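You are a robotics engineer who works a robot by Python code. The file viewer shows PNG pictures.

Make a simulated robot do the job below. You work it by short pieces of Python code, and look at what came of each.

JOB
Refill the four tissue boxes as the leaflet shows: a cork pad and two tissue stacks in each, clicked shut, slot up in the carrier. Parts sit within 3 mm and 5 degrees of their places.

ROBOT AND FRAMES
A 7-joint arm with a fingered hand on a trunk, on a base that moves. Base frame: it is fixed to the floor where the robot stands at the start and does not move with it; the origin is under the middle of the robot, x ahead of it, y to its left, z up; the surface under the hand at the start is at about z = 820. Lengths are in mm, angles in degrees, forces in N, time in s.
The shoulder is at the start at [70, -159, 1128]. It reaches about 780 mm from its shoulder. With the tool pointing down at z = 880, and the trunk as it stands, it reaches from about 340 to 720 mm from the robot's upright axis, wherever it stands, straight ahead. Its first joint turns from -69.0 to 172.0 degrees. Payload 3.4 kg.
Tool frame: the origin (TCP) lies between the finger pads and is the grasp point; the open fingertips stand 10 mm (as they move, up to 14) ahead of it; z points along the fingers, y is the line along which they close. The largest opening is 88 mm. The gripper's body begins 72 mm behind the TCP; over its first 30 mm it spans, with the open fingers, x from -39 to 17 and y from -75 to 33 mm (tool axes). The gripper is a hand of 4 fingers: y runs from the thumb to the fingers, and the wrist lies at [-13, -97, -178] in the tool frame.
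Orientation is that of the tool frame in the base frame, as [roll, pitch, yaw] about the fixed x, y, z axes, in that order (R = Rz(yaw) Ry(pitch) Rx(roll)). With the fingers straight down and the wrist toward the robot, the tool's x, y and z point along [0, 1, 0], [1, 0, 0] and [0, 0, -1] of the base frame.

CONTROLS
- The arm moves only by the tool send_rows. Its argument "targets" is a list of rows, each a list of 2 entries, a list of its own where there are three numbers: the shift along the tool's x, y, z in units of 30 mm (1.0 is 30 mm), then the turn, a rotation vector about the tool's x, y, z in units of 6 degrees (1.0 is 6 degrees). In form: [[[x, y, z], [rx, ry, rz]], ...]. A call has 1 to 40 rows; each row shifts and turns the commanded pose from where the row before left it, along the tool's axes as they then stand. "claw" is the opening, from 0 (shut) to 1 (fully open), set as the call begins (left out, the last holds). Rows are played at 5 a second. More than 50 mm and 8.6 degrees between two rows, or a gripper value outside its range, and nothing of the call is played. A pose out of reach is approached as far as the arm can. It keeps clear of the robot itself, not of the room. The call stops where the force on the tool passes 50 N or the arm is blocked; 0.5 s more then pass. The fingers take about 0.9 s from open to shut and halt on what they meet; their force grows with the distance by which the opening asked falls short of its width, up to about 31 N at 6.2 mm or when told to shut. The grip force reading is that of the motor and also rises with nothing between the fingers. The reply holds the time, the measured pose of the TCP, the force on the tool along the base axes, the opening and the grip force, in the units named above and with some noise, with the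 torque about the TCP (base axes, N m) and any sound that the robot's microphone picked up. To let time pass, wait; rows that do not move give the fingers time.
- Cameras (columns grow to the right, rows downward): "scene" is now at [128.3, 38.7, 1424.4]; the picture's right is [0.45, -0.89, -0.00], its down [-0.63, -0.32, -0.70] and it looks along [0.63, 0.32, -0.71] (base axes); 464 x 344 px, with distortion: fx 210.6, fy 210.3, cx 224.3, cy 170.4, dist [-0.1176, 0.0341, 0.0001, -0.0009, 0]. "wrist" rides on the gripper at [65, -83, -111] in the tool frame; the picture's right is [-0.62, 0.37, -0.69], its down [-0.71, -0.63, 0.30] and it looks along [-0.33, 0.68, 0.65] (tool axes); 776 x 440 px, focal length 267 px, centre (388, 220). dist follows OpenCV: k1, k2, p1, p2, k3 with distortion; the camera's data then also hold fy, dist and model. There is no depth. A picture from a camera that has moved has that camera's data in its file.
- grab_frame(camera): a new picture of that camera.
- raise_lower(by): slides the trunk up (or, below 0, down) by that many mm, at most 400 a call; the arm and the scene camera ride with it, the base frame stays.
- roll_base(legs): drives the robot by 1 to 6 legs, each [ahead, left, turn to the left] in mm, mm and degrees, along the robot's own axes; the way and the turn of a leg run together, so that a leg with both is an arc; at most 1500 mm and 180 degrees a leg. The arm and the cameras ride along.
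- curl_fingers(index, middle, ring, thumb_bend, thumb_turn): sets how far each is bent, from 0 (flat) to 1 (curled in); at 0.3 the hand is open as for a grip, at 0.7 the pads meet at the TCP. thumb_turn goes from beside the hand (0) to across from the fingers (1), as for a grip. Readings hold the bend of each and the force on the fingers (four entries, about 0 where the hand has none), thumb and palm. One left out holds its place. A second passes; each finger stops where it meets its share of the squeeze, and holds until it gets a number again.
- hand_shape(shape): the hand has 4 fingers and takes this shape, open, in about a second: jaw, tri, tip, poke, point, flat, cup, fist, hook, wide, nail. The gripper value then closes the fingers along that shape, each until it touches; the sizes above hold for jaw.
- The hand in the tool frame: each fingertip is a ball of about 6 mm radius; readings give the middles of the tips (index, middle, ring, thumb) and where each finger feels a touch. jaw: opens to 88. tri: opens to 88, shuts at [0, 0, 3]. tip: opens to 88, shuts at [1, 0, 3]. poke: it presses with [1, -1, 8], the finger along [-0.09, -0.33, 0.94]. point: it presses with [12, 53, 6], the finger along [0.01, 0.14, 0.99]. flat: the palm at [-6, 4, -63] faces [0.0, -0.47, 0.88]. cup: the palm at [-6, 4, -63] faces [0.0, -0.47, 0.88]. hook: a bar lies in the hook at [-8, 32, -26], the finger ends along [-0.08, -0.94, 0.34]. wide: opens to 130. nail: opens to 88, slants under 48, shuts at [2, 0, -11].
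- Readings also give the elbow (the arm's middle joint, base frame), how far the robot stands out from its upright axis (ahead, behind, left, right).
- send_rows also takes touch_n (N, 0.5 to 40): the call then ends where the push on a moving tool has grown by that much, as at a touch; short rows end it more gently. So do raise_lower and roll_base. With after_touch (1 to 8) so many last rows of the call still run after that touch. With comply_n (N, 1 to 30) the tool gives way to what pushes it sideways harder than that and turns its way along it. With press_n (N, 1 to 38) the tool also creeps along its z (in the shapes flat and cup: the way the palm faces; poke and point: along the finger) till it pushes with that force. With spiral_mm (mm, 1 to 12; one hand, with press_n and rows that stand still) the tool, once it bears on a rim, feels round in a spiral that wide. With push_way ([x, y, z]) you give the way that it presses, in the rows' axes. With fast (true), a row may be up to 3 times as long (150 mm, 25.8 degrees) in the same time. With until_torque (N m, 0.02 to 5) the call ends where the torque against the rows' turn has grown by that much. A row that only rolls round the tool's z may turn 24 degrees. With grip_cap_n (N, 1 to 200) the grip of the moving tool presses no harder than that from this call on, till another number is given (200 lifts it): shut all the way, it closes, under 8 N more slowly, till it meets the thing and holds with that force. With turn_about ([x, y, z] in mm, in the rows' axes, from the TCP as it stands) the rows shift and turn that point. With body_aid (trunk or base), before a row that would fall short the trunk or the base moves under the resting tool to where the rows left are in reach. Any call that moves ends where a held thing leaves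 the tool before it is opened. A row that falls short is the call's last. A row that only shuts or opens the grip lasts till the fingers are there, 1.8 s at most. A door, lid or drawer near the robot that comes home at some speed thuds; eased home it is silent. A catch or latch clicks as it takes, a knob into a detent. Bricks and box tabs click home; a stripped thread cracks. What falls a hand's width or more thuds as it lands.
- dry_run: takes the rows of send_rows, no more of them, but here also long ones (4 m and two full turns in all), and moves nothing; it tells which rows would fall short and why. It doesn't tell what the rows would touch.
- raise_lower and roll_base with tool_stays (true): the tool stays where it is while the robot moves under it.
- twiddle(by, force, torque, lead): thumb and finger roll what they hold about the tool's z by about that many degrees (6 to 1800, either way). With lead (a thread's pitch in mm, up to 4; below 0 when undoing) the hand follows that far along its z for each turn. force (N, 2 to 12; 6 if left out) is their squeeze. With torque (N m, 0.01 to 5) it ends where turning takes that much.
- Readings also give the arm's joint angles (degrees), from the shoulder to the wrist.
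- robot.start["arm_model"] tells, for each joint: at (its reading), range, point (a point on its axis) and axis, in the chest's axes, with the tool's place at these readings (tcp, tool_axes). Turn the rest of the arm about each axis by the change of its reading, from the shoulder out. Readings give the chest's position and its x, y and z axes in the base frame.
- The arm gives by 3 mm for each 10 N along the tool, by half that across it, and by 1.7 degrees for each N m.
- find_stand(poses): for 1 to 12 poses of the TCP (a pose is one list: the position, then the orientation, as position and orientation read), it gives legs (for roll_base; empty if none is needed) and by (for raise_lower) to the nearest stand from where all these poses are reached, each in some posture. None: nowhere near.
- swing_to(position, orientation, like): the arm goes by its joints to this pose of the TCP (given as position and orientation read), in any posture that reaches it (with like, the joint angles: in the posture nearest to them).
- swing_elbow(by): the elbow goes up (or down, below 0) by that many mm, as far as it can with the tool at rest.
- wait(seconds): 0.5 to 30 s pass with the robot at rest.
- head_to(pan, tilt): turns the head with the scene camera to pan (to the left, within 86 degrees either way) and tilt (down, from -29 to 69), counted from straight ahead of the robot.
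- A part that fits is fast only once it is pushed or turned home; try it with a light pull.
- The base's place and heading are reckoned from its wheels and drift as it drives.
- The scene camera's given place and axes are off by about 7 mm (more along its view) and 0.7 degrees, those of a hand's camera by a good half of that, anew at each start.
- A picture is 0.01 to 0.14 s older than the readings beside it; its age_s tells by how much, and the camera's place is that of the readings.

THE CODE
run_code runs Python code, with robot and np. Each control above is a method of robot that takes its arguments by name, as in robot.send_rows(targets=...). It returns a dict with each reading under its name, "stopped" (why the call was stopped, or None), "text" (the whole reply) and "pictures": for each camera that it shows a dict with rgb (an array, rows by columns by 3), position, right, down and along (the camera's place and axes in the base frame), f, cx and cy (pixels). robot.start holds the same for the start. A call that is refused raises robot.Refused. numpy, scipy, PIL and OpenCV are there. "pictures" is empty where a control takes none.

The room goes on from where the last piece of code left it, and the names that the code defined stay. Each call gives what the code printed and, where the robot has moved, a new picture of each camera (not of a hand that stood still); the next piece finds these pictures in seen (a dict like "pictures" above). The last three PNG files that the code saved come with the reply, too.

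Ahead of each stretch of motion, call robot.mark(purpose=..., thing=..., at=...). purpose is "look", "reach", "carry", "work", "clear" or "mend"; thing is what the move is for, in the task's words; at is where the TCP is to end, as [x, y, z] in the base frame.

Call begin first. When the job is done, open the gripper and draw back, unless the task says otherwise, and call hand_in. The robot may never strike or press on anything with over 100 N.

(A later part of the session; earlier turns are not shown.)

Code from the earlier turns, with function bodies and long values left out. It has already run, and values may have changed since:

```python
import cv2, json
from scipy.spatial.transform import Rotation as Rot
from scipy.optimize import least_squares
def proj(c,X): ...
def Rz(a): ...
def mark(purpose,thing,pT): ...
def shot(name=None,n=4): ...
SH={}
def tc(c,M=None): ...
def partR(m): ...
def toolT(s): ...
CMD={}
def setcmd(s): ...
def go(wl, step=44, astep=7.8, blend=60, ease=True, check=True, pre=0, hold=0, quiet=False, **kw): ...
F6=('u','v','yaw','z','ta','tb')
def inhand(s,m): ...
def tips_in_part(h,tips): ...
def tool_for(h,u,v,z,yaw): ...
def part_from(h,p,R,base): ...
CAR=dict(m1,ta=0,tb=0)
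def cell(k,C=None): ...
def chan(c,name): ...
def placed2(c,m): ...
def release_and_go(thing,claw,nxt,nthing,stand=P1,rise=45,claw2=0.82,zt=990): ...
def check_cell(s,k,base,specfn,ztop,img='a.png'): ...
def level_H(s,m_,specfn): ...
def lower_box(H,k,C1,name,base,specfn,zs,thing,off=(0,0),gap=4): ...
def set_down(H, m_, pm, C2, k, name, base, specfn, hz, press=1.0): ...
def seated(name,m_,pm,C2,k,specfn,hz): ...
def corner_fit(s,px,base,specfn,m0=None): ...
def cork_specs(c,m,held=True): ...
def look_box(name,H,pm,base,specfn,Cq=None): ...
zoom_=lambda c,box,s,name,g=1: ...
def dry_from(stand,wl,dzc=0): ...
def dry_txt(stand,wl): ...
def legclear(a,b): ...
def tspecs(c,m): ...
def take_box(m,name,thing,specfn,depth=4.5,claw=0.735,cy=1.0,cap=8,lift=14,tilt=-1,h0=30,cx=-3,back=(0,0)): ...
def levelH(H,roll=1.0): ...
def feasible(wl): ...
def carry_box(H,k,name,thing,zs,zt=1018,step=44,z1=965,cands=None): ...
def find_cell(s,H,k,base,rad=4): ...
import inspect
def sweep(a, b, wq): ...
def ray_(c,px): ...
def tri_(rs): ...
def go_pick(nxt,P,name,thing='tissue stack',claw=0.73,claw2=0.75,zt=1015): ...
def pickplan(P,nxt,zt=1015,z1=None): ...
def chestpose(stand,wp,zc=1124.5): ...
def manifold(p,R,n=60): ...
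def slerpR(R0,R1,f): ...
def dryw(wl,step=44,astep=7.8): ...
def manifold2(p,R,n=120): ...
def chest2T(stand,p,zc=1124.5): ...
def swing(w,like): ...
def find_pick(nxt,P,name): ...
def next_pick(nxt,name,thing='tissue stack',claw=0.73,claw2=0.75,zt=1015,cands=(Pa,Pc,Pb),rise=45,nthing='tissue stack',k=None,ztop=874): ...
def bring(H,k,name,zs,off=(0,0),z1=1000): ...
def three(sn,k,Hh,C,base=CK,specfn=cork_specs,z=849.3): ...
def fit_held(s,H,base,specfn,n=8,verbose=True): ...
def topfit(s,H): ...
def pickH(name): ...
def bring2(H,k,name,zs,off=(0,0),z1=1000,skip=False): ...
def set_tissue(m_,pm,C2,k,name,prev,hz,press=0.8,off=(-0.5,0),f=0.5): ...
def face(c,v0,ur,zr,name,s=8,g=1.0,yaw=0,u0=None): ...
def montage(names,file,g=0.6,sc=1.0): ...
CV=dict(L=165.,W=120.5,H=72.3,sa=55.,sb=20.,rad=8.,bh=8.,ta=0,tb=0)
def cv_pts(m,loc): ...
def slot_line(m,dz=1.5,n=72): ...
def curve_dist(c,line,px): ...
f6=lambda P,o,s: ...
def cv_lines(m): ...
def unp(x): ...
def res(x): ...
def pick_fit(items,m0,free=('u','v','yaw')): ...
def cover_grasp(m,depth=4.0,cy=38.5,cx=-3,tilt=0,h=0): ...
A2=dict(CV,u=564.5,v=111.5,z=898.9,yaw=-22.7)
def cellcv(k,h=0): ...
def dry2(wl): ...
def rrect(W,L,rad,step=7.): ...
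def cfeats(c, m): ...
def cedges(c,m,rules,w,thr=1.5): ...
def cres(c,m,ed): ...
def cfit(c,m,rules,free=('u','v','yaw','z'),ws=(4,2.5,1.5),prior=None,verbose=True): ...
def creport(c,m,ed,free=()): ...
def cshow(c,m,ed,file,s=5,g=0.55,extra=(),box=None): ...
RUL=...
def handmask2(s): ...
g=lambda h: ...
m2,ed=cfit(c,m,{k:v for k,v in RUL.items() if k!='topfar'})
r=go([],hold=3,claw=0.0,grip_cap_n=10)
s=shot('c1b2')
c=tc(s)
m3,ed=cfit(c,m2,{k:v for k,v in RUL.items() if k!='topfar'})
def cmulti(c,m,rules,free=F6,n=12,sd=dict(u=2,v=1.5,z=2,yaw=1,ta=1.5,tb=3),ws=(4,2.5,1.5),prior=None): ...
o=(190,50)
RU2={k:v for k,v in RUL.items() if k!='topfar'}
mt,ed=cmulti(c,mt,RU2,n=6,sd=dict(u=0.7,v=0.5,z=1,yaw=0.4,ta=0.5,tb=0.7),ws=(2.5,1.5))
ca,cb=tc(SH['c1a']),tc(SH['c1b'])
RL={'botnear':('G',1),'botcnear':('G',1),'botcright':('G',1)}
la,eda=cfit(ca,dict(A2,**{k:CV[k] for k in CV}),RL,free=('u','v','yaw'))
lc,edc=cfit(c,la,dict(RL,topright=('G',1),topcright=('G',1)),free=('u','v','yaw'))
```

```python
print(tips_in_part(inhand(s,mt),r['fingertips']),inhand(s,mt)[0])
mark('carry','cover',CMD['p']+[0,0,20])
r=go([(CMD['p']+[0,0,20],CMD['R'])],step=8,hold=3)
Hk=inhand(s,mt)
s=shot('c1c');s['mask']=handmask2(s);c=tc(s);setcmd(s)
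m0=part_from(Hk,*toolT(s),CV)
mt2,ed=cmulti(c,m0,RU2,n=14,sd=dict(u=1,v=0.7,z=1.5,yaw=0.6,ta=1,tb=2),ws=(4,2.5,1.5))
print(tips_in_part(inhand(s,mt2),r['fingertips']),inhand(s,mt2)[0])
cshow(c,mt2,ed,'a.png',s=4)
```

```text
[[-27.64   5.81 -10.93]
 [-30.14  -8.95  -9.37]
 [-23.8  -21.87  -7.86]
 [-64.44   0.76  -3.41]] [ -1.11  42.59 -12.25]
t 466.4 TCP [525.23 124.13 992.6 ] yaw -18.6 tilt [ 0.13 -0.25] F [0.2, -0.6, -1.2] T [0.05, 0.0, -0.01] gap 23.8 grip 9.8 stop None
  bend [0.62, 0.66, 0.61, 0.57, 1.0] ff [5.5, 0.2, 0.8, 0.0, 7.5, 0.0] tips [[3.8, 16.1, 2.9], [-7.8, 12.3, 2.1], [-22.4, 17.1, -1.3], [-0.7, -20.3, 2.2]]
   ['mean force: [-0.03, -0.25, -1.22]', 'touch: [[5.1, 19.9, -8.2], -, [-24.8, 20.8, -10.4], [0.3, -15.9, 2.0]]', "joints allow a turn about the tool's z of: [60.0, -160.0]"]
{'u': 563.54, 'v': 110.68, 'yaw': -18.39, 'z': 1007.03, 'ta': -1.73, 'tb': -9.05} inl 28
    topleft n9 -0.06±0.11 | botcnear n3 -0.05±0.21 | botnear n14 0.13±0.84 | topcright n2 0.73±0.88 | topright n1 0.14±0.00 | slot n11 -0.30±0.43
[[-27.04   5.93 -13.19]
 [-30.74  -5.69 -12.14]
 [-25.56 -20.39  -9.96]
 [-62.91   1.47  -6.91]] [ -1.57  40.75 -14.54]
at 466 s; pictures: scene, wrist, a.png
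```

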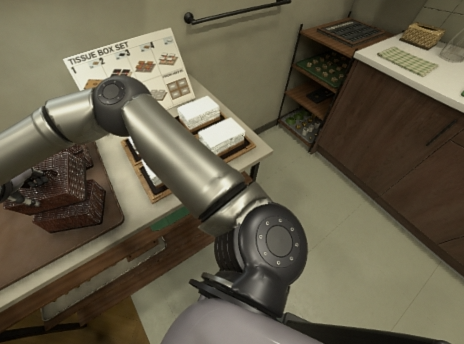

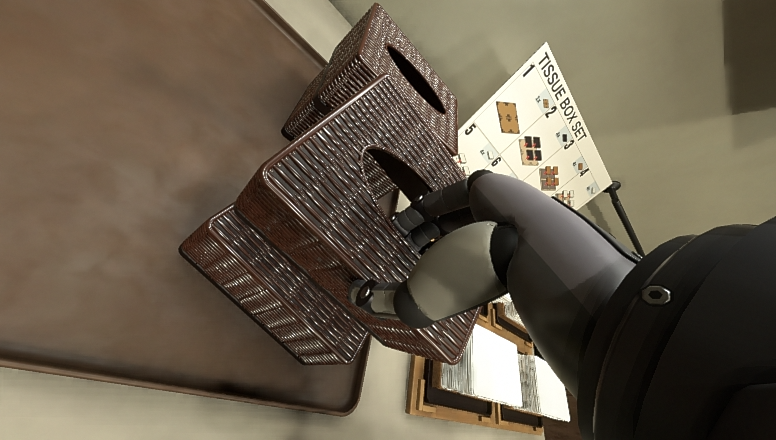

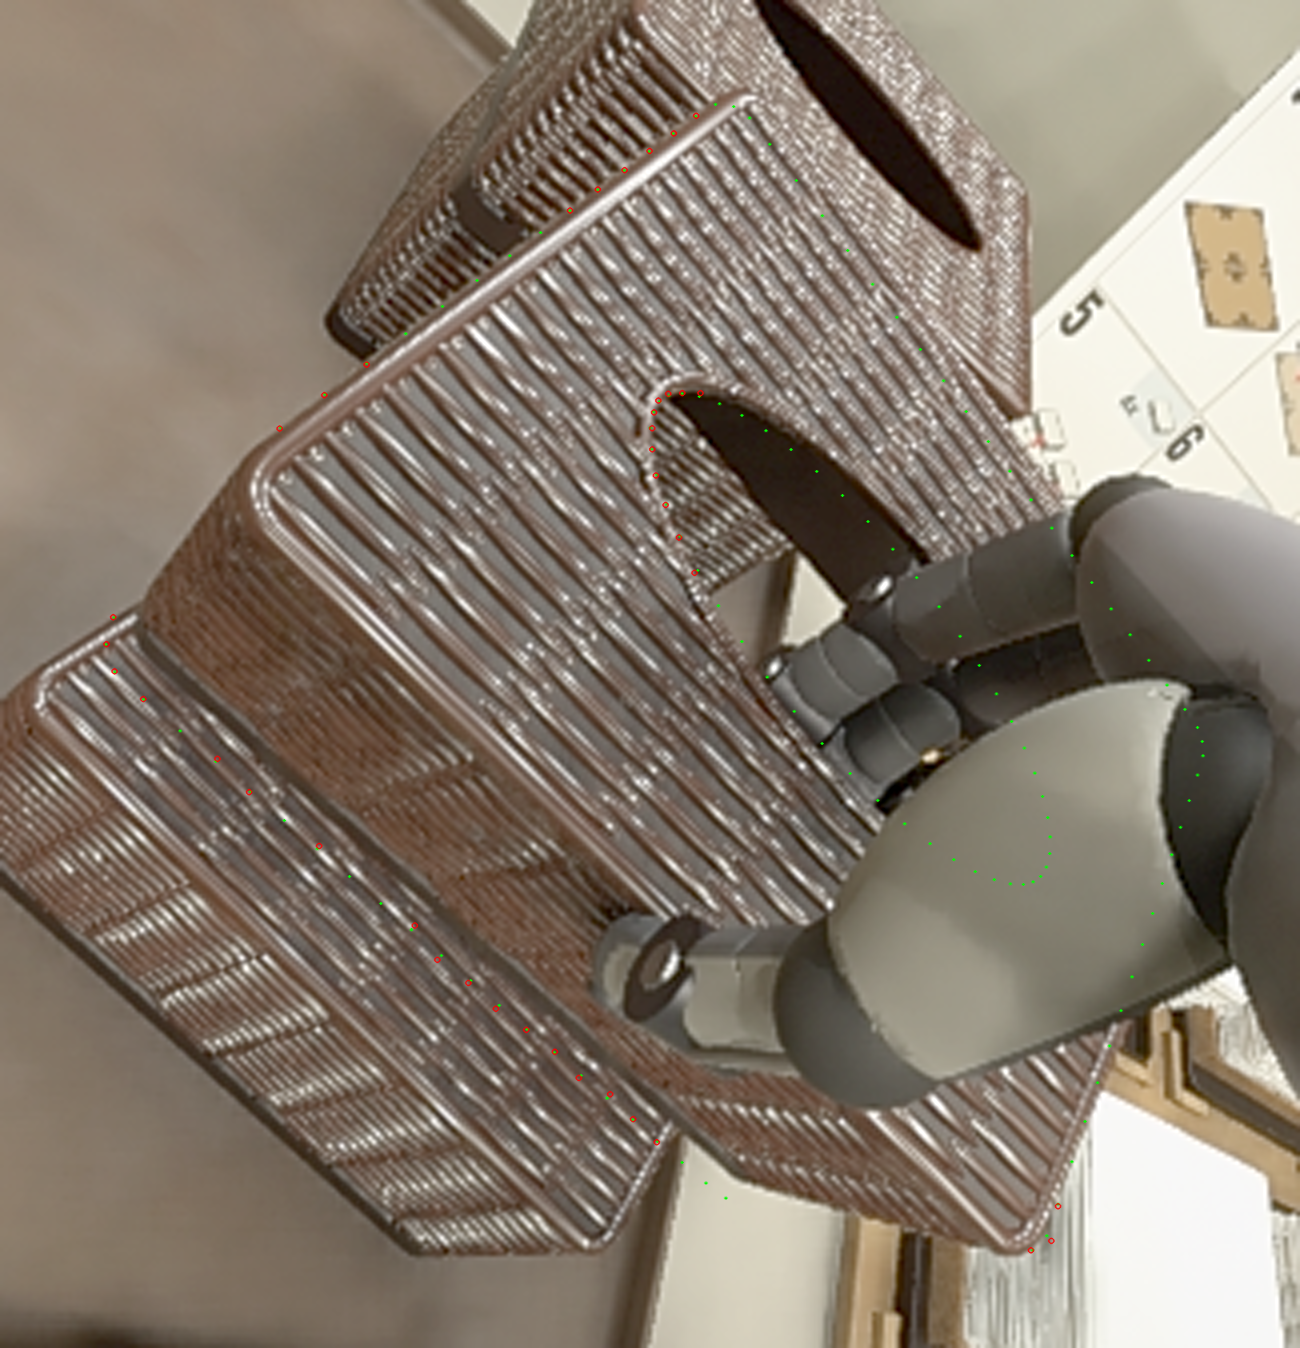

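```python
mt2,ed=cmulti(c,dict(m0,tb=-14.5,z=m0['z']+1.5),dict(RU2,topfar=('G',0)),n=20,sd=dict(u=1,v=0.7,z=1.5,yaw=0.6,ta=1,tb=1.5),ws=(4,2.5,1.5))
print(tips_in_part(inhand(s,mt2),r['fingertips']),inhand(s,mt2)[0])
cshow(c,mt2,ed,'a.png',s=4)
import time;time.sleep(1.0)
s2=shot('c1c2');print(np.abs(s2['rgb'].astype(int)-s['rgb'])[80:360,240:470].mean())
zoom_(s2,(190,50,490,380),4,'b.png',0.55)
```

```text
{'u': 563.58, 'v': 110.77, 'yaw': -19.0, 'z': 1007.61, 'ta': -2.55, 'tb': -13.29} inl 41
    topleft n8 0.09±0.24 | botcnear n2 0.49±0.40 | botnear n16 -0.12±0.47 | botcright n1 0.12±0.00 | topright n1 0.10±0.00 | topfar n10 -0.04±0.58 | slot n14 0.03±0.45
[[-28.14   5.77 -11.64]
 [-31.64  -5.9  -10.51]
 [-26.17 -20.58  -8.96]
 [-63.4    0.82  -2.82]] [ -1.48  40.76 -15.12]
1.25203933747412
at 466 s; pictures: a.png, b.png
```

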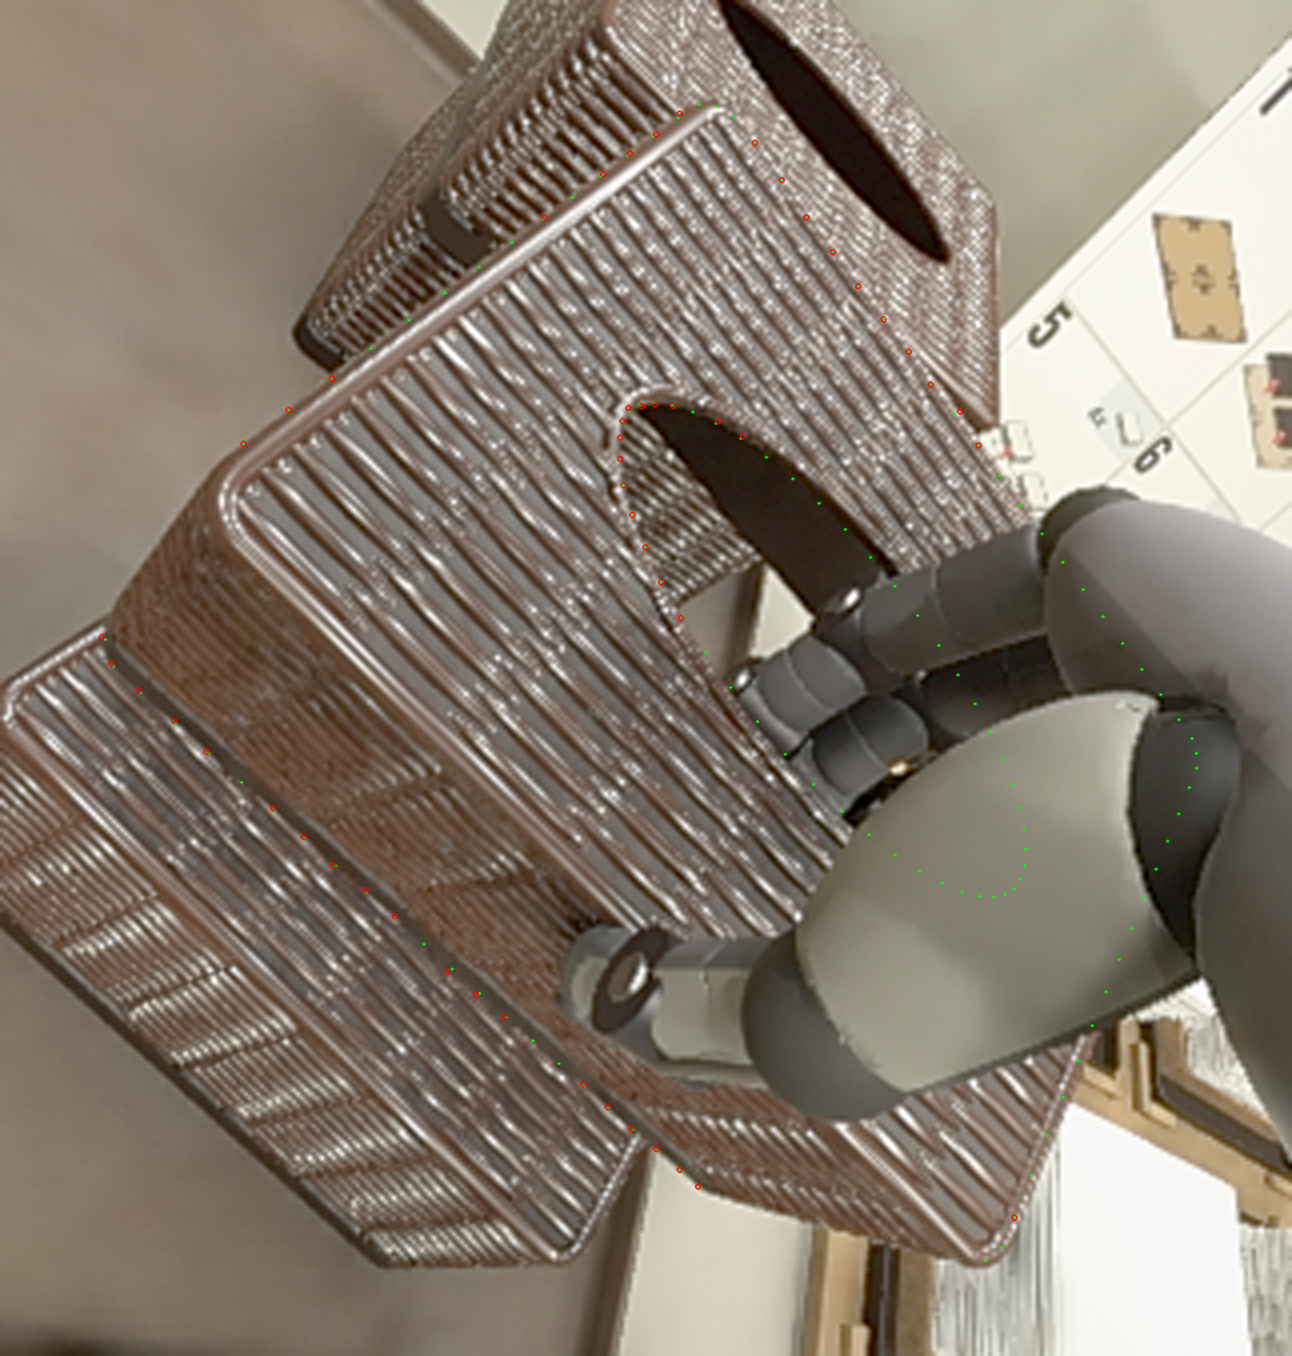

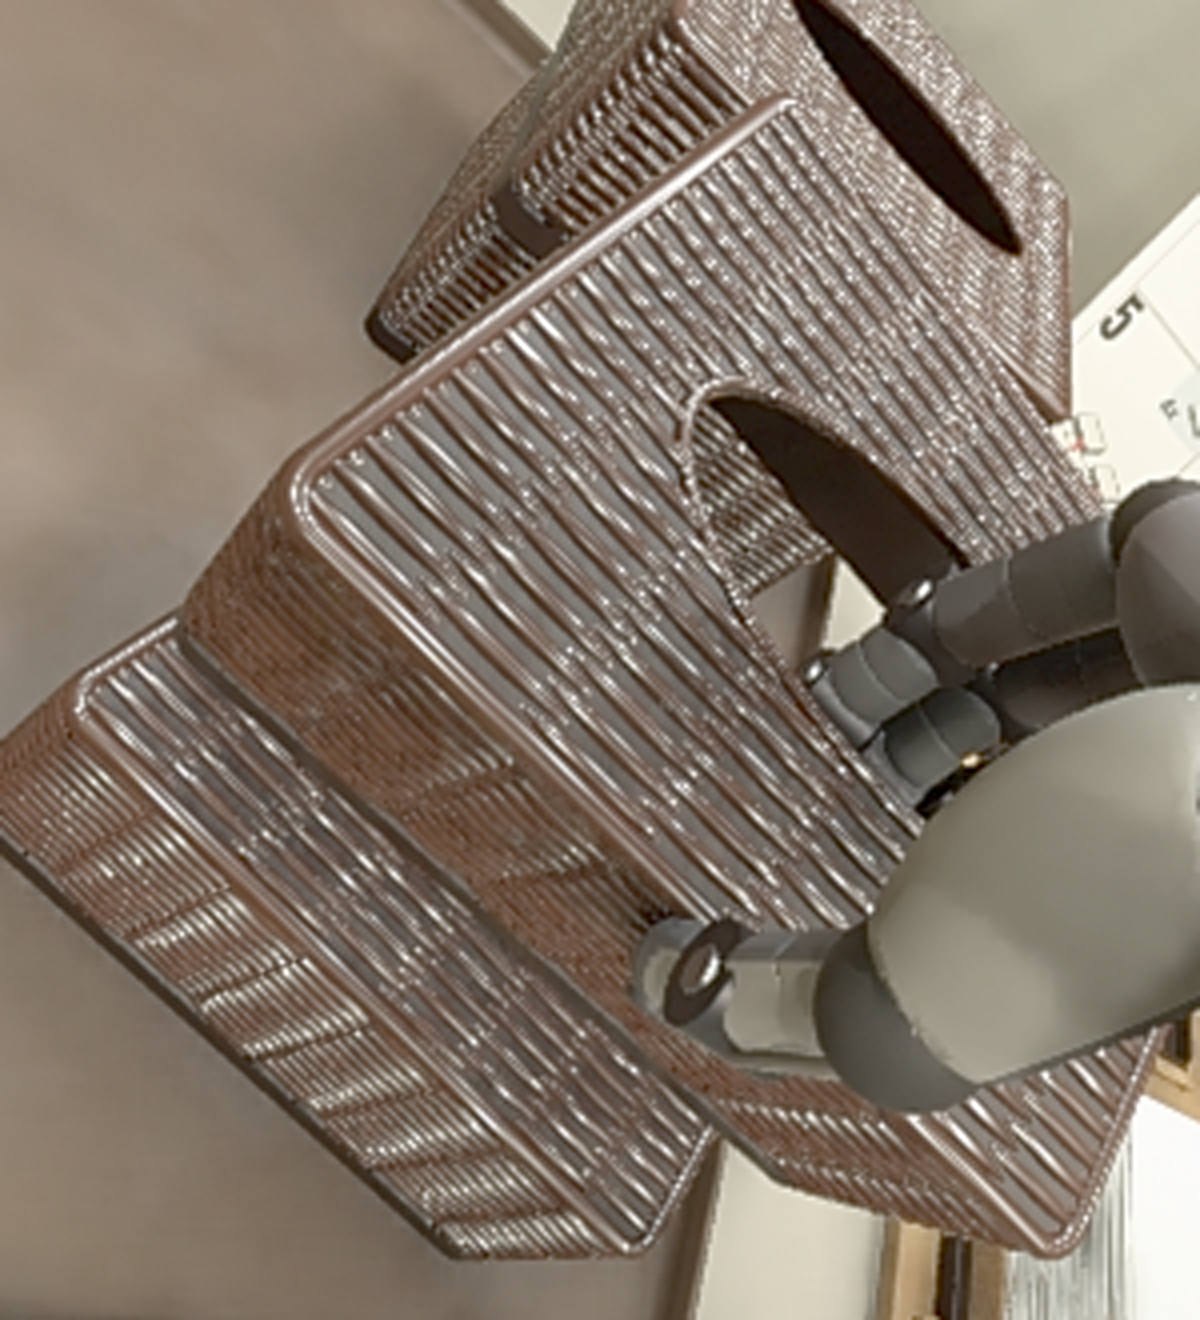

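```python
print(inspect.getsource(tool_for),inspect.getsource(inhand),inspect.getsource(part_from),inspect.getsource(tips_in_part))
def tool_of(Hh,m):
    R=partR(m)@Hh[1].T;return (np.array([m['u'],m['v'],m['z']])-R@Hh[0],R)
Hk=inhand(s,mt2);print(tool_of(Hk,mt2)[0],CMD['p'])
def near_edge(m): return cv_pts(m,[[-m['Wb']/2,m['Lb']/2-9,-m['H']],[-m['Wb']/2,-m['Lb']/2+9,-m['H']],[m['Wb']/2,m['Lb']/2-9,-m['H']],[m['Wb']/2,-m['Lb']/2+9,-m['H']]])
print(near_edge(mt2))
m1=dict(mt2,tb=-7.5,ta=0,yaw=-15,z=mt2['z']+6,v=mt2['v']-12);print(near_edge(m1))
u,v,y=cell('NR',CAR);mark('carry','cover',tool_of(Hk,dict(CV,u=u,v=v,z=915,yaw=y,tb=-7))[0])
r=go([tool_of(Hk,m1)],step=12,astep=3,hold=3,grip_cap_n=6)
s=shot('c1c3');s['mask']=handmask2(s);c=tc(s);setcmd(s)
m0=part_from(Hk,*toolT(s),CV);RU3=dict(RU2,topfar=('G',0))
mt3,ed=cmulti(c,m0,RU3,n=14,sd=dict(u=1,v=0.7,z=1.5,yaw=0.6,ta=1,tb=2),ws=(4,2.5,1.5))
print(tips_in_part(inhand(s,mt3),r['fingertips']),inhand(s,mt3)[0])
cshow(c,mt3,ed,'a.png',s=4)
```

```text
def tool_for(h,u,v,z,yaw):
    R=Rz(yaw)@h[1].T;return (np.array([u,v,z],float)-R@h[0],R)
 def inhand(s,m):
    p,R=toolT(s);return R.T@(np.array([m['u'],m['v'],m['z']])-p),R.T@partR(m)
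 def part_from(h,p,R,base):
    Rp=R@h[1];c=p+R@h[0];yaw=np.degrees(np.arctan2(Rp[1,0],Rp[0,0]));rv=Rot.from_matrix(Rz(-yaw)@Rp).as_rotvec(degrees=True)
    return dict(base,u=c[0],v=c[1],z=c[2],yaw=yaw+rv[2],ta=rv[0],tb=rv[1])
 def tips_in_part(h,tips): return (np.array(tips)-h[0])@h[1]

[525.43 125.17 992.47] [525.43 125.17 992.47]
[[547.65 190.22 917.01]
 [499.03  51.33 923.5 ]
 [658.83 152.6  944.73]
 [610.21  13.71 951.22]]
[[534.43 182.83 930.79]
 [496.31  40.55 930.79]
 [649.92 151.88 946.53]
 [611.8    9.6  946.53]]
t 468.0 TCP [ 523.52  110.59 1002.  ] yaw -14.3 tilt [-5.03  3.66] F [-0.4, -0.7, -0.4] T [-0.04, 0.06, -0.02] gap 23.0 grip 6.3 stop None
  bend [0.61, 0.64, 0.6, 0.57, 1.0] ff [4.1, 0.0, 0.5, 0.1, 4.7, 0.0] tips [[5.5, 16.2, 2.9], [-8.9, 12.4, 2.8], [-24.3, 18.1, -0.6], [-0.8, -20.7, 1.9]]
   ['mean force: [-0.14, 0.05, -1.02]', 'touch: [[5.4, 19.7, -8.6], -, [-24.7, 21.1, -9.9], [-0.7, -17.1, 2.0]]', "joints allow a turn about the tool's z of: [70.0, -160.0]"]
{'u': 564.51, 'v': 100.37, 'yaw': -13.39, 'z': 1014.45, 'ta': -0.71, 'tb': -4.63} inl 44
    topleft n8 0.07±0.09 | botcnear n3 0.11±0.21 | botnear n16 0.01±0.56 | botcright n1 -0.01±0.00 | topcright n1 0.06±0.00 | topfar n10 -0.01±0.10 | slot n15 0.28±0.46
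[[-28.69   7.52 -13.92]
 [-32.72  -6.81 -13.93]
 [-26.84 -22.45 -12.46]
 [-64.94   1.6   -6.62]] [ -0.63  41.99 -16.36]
at 468 s; pictures: scene, wrist, a.png
```

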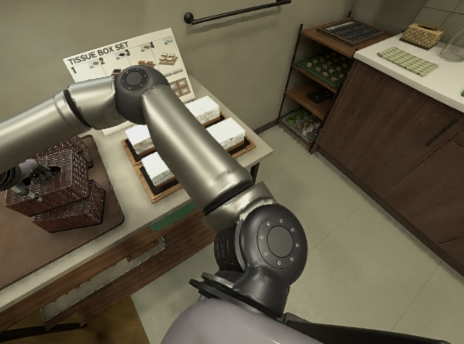

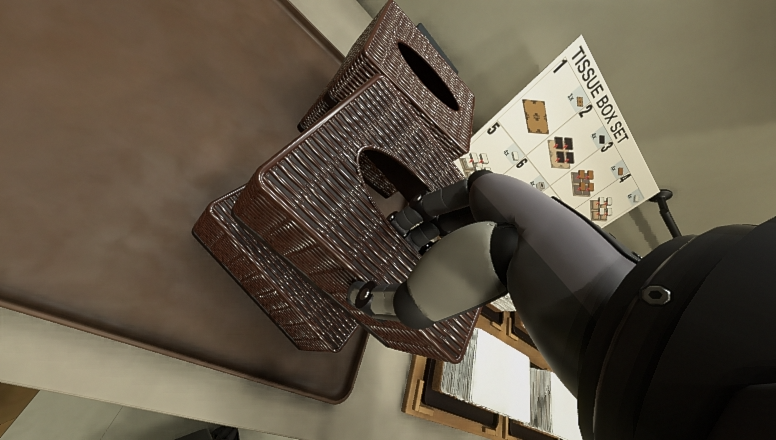

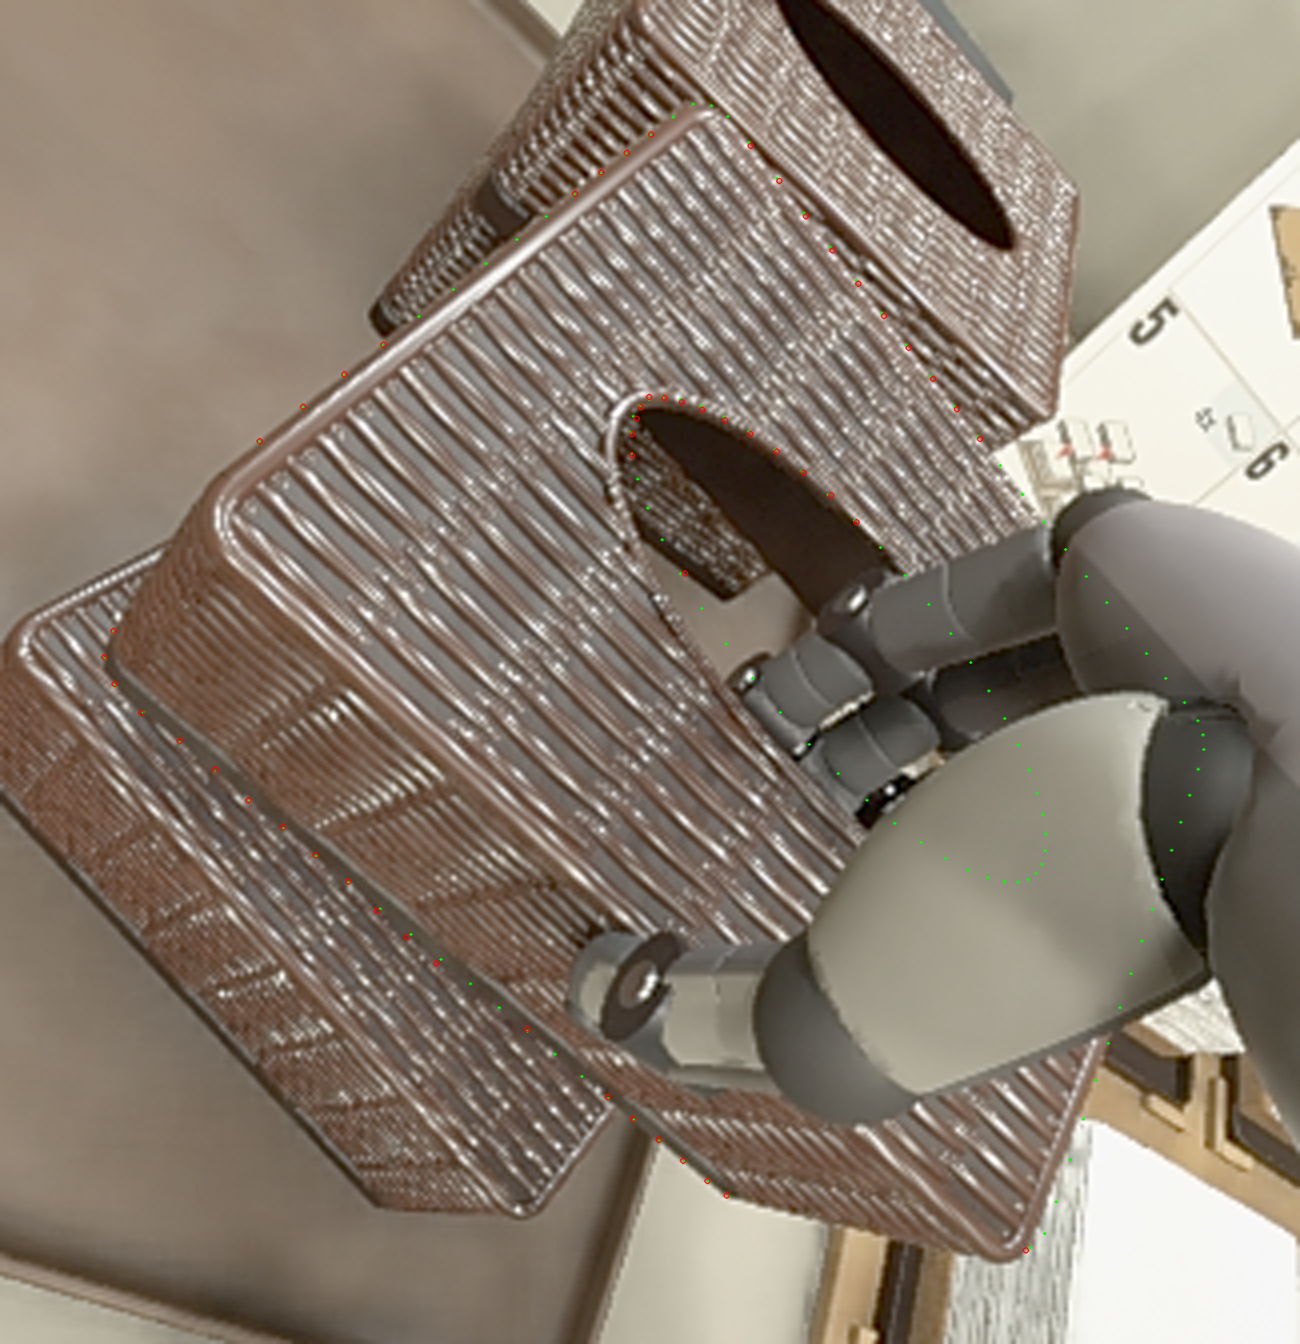

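```python
Hk=(np.array([-1.2,41.3,-15.3]),Rot.from_matrix(np.array([inhand(SH['c1c'],mt2)[1],inhand(s,mt3)[1]])).mean().as_matrix())
def at_cell(k,h,tb=0,du=0,dv=0,C=None,pm=None):
    # cover pose whose near lower edge lies where it belongs (plus du, dv), h over the plate's floor, tilted by tb
    u,v,y=cell(k,C or CAR) if pm is None else (pm['u'],pm['v'],pm['yaw']);zf=834.0 if pm is None else pm['z']-7.9
    m_=dict(CV,u=0,v=0,z=0,yaw=y,ta=0,tb=tb);e=np.array([u,v,zf+h])+Rz(y)@np.array([-CV['Wb']/2+du,dv,0])
    o_=e-partR(m_)@np.array([-CV['Wb']/2,0,-CV['H']]);return dict(m_,u=o_[0],v=o_[1],z=o_[2])
mh=at_cell('NR',85,tb=-5,du=1);print(near_edge(mh))
r=go([tool_of(Hk,dict(mh,z=mh['z']+10,v=mh['v']+120,u=mh['u']+8)),tool_of(Hk,mh)],step=40,blend=60,hold=1)
print(r['joint angles'])
s=shot('c1d');s['mask']=handmask2(s);c=tc(s);setcmd(s)
m0=part_from(Hk,*toolT(s),CV)
zoom_(s,(110,50,510,440),3.8,'a.png',0.6)
```

```text
[[ 465.26 -338.96  919.  ]
 [ 463.99 -486.26  919.  ]
 [ 585.39 -339.99  929.51]
 [ 584.13 -487.29  929.51]]
t 472.4 TCP [ 474.96 -412.52  989.9 ] yaw -0.8 tilt [-6.83  2.91] F [-0.5, 1.0, -1.3] T [0.01, 0.03, -0.02] gap 21.9 grip 5.7 stop None
  bend [0.61, 0.64, 0.6, 0.58, 1.0] ff [4.4, 0.0, 0.4, 0.1, 4.7, 0.0] tips [[5.5, 16.2, 2.9], [-8.9, 12.4, 2.8], [-22.9, 17.4, -0.6], [0.7, -20.6, 3.1]]
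   ['touch: [[6.6, 19.6, -8.0], -, [-25.4, 21.5, -9.7], [1.1, -16.4, 1.8]]', "joints allow a turn about the tool's z of: [80.0, -100.0]"]
[127.5, 127.0, 82.8, 113.0, -107.9, -89.9, 14.5]
at 472 s; pictures: scene, wrist, a.png
```

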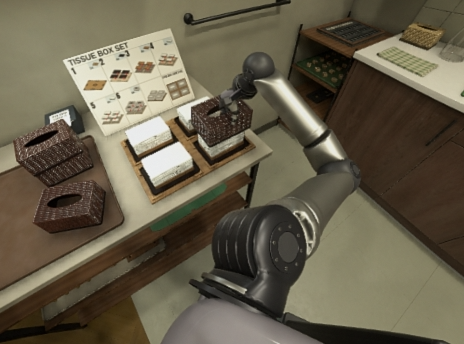

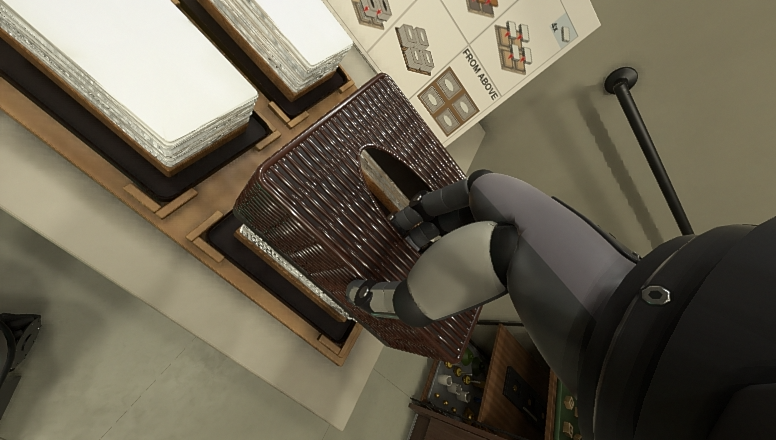

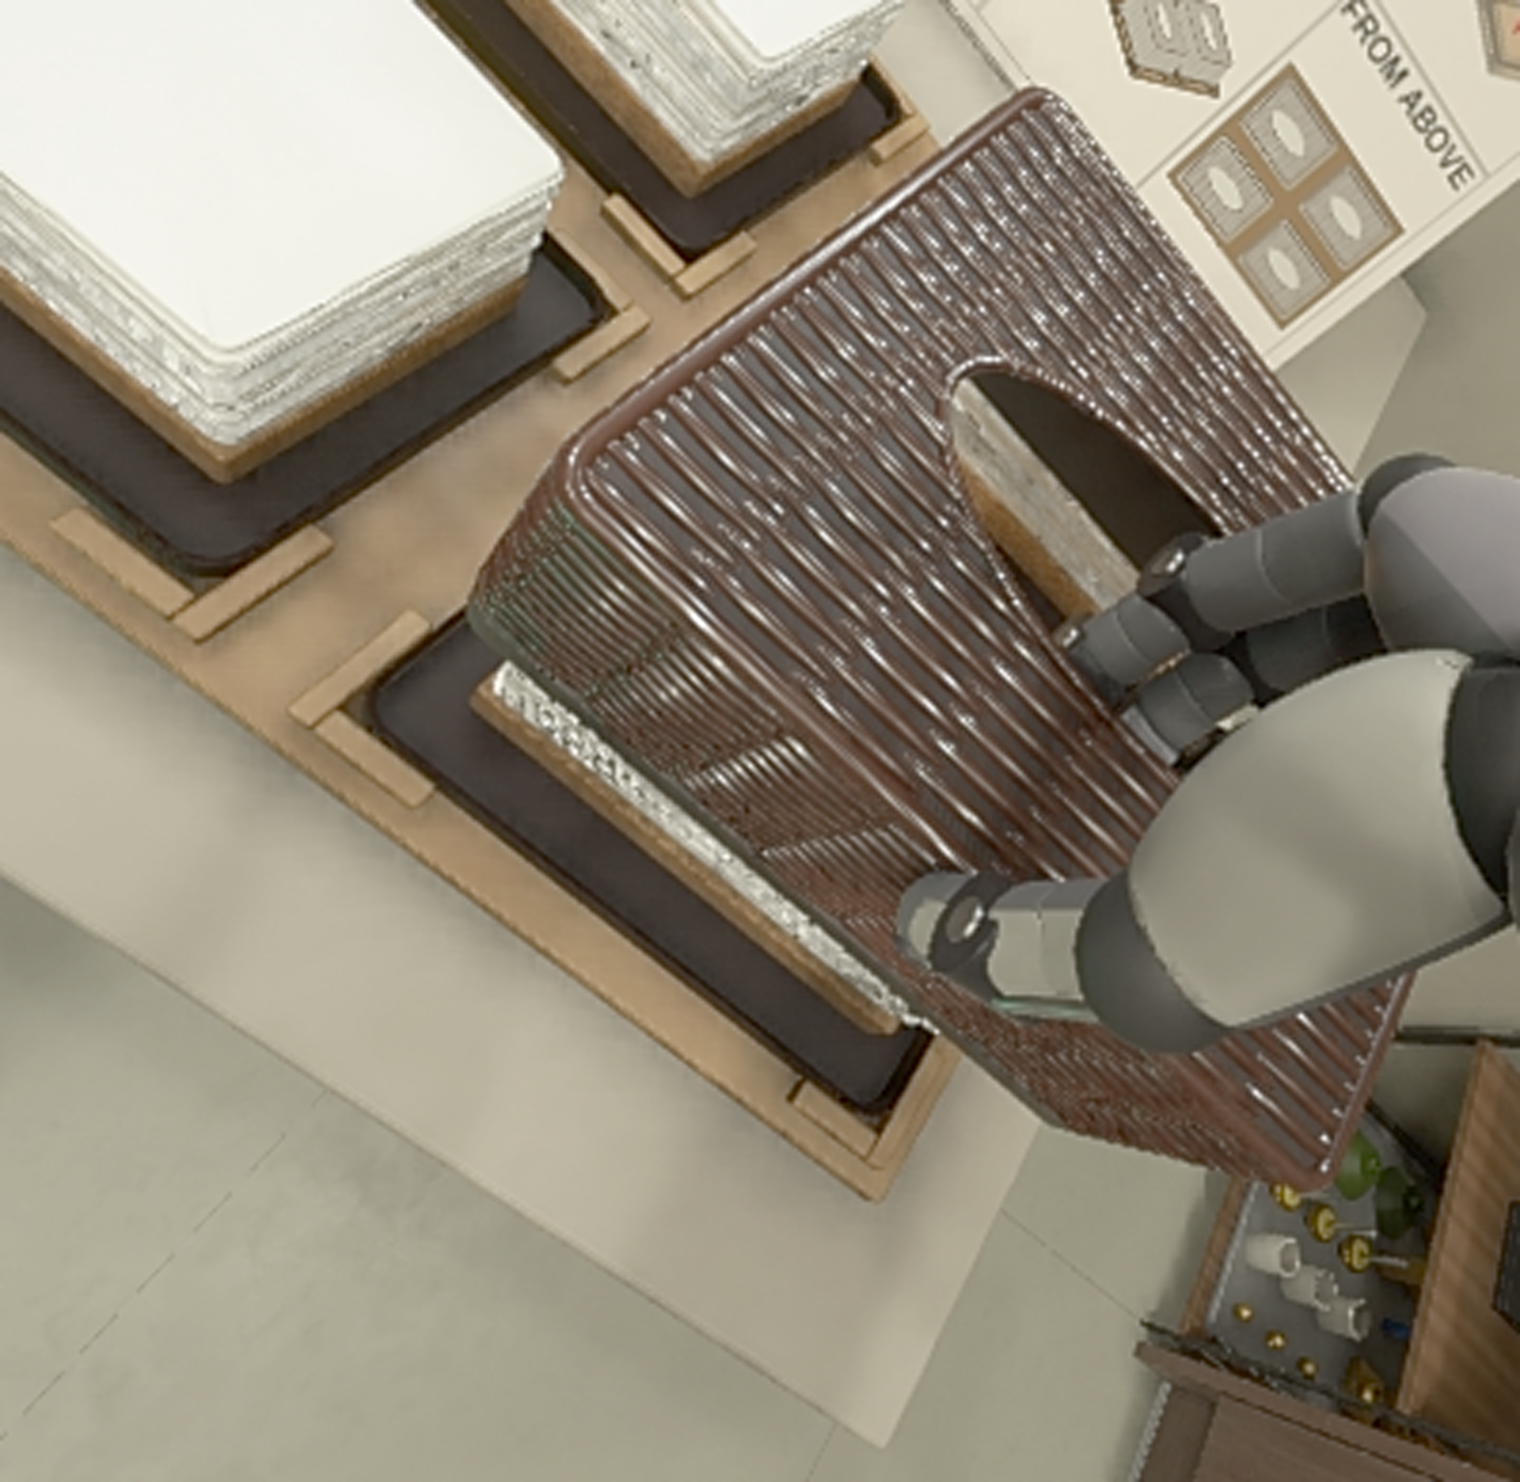

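```python
def cmask(s_,ms,grow=2):
    c_=tc(s_);mk=s_['mask'].copy()
    for m_ in ms:
        q=np.concatenate([proj(c_,l) for l in cv_lines(m_)[:2]]);k_=np.zeros((440,776),np.uint8);cv2.fillConvexPoly(k_,cv2.convexHull(np.int32(q.round())),1)
        mk|=cv2.dilate(k_,np.ones((2*grow+1,2*grow+1),np.uint8))
    return dict(c_,mask=mk)
Hc3=inhand(SH['c1c3'],mt3)
lowr={'botnear':('G',1),'botcnear':('G',1),'botcright':('G',1),'botright':('G',1),'botleft':('G',1),'botcfar':('G',1)}
topr={'topleft':('G',1),'topright':('G',1),'topcright':('G',1),'topcnear':('G',1)}
a2=dict(CV,u=562.5,v=111.5,z=898.9,yaw=-22.7);a1=dict(CV,u=562,v=111.2,z=974.5,yaw=-18.4)
jobs=[('c1a','a2',lowr,[]),('c1b','a2',lowr,[]),('c1b2','a2',dict(lowr,**topr),[mt]),('c1c','a2',dict(lowr,**topr),[mt2]),('c1c3','a2',dict(lowr,**topr),[mt3]),
 ('c1a','a1',{'slot':('G',-1),'topleft':('G',1),'topright':('G',1),'topcright':('G',1),'botnear':('G',1),'botcnear':('G',1)},[]),('c1b','a1',{'slot':('G',-1),'topleft':('G',1),'topright':('G',1),'topcright':('G',1),'botnear':('G',1),'botcnear':('G',1)},[])]
names=sorted({j[0] for j in jobs});SP=['L','H','sa','sb','Lb','radb','rad','W']
def models(x,j):
    g=dict(CV,**dict(zip(SP,x[:8])));g['Wb']=g['Lb']-44.5;i=14+3*names.index(j[0]);o_=8 if j[1]=='a2' else 11
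    return dict(g,u=x[o_]+x[i],v=x[o_+1]+x[i+1],yaw=x[o_+2],z=823.3+g['H']*(1 if j[1]=='a2' else 2)+x[i+2])
x=np.r_[[CV[k] for k in SP],562.5,111.5,-22.7,562,111.2,-18.4,np.zeros(3*len(names))];x00=x.copy()
CS=[cmask(SH[j[0]],j[3]) for j in jobs]
for w in (3,2,1.5):
    ED=[cedges(c_,models(x,j),j[2],w) for c_,j in zip(CS,jobs)]
    f=lambda x:np.concatenate([cres(c_,models(x,j),e)[0] for c_,j,e in zip(CS,jobs,ED)]+[x[14:]/0.8*0.4,[(x[0]-x[7]-44.5)*0.4,(x[5]-9)*0.1,(x[6]-7)*0.2]])
    x=least_squares(f,x,loss='cauchy',f_scale=0.4).x
print(dict(zip(SP,x[:8].round(2))),x[8:])
for c_,j,e in zip(CS,jobs,ED): print(j[:2],end=' ');creport(c_,models(x,j),e)
cshow(CS[4],models(x,jobs[4]),ED[4],'a.png',s=5);cshow(CS[6],models(x,jobs[6]),ED[6],'b.png',s=4)
```

```text
{'L': np.float64(157.46), 'H': np.float64(76.47), 'sa': np.float64(51.8), 'sb': np.float64(20.92), 'Lb': np.float64(162.99), 'radb': np.float64(7.75), 'rad': np.float64(7.84), 'W': np.float64(112.82)} [561.39 112.48 -22.75 560.73 112.49 -18.65   0.28  -0.7    1.77  -0.14   0.14   0.42   0.12   0.16  -0.05   0.15  -0.35  -0.26  -0.62   0.73  -0.27]
('c1a', 'a2') {} inl 24
    botcnear n3 -0.05±0.14 | botnear n20 0.04±0.05 | botcright n1 0.39±0.00
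('c1b', 'a2') {} inl 24
    botcnear n3 0.03±0.05 | botnear n20 -0.06±0.10 | botcright n1 -0.03±0.00
('c1b2', 'a2') {} inl 26
    botcnear n3 0.01±0.02 | botnear n20 -0.00±0.11 | botcright n1 0.07±0.00 | topcright n2 -0.46±0.49 | topright n1 0.05±0.00
('c1c', 'a2') {} inl 30
    topleft n2 0.11±0.02 | botcnear n3 -0.23±0.07 | botnear n20 0.00±0.07 | botcright n1 0.41±0.00 | topcright n2 -0.72±0.76 | topright n3 -0.06±0.03
('c1c3', 'a2') {} inl 31
    topleft n3 0.10±0.04 | topcnear n1 -0.35±0.00 | botcnear n2 -0.10±0.01 | botnear n20 0.02±0.03 | botcright n1 0.22±0.00 | topcright n2 -0.37±0.49 | topright n3 -0.04±0.11
('c1a', 'a1') {} inl 60
    topleft n8 0.03±0.08 | botcnear n3 -0.02±0.37 | botnear n20 -0.11±0.43 | topcright n2 -0.09±0.68 | topright n2 0.04±0.10 | slot n31 0.05±0.16
('c1b', 'a1') {} inl 38
    topleft n10 -0.34±0.40 | botcnear n3 0.15±0.06 | botnear n20 0.03±0.54 | topcright n2 0.25±0.11 | topright n1 -0.20±0.00 | slot n19 -0.39±0.56
at 472 s; pictures: a.png, b.png
```

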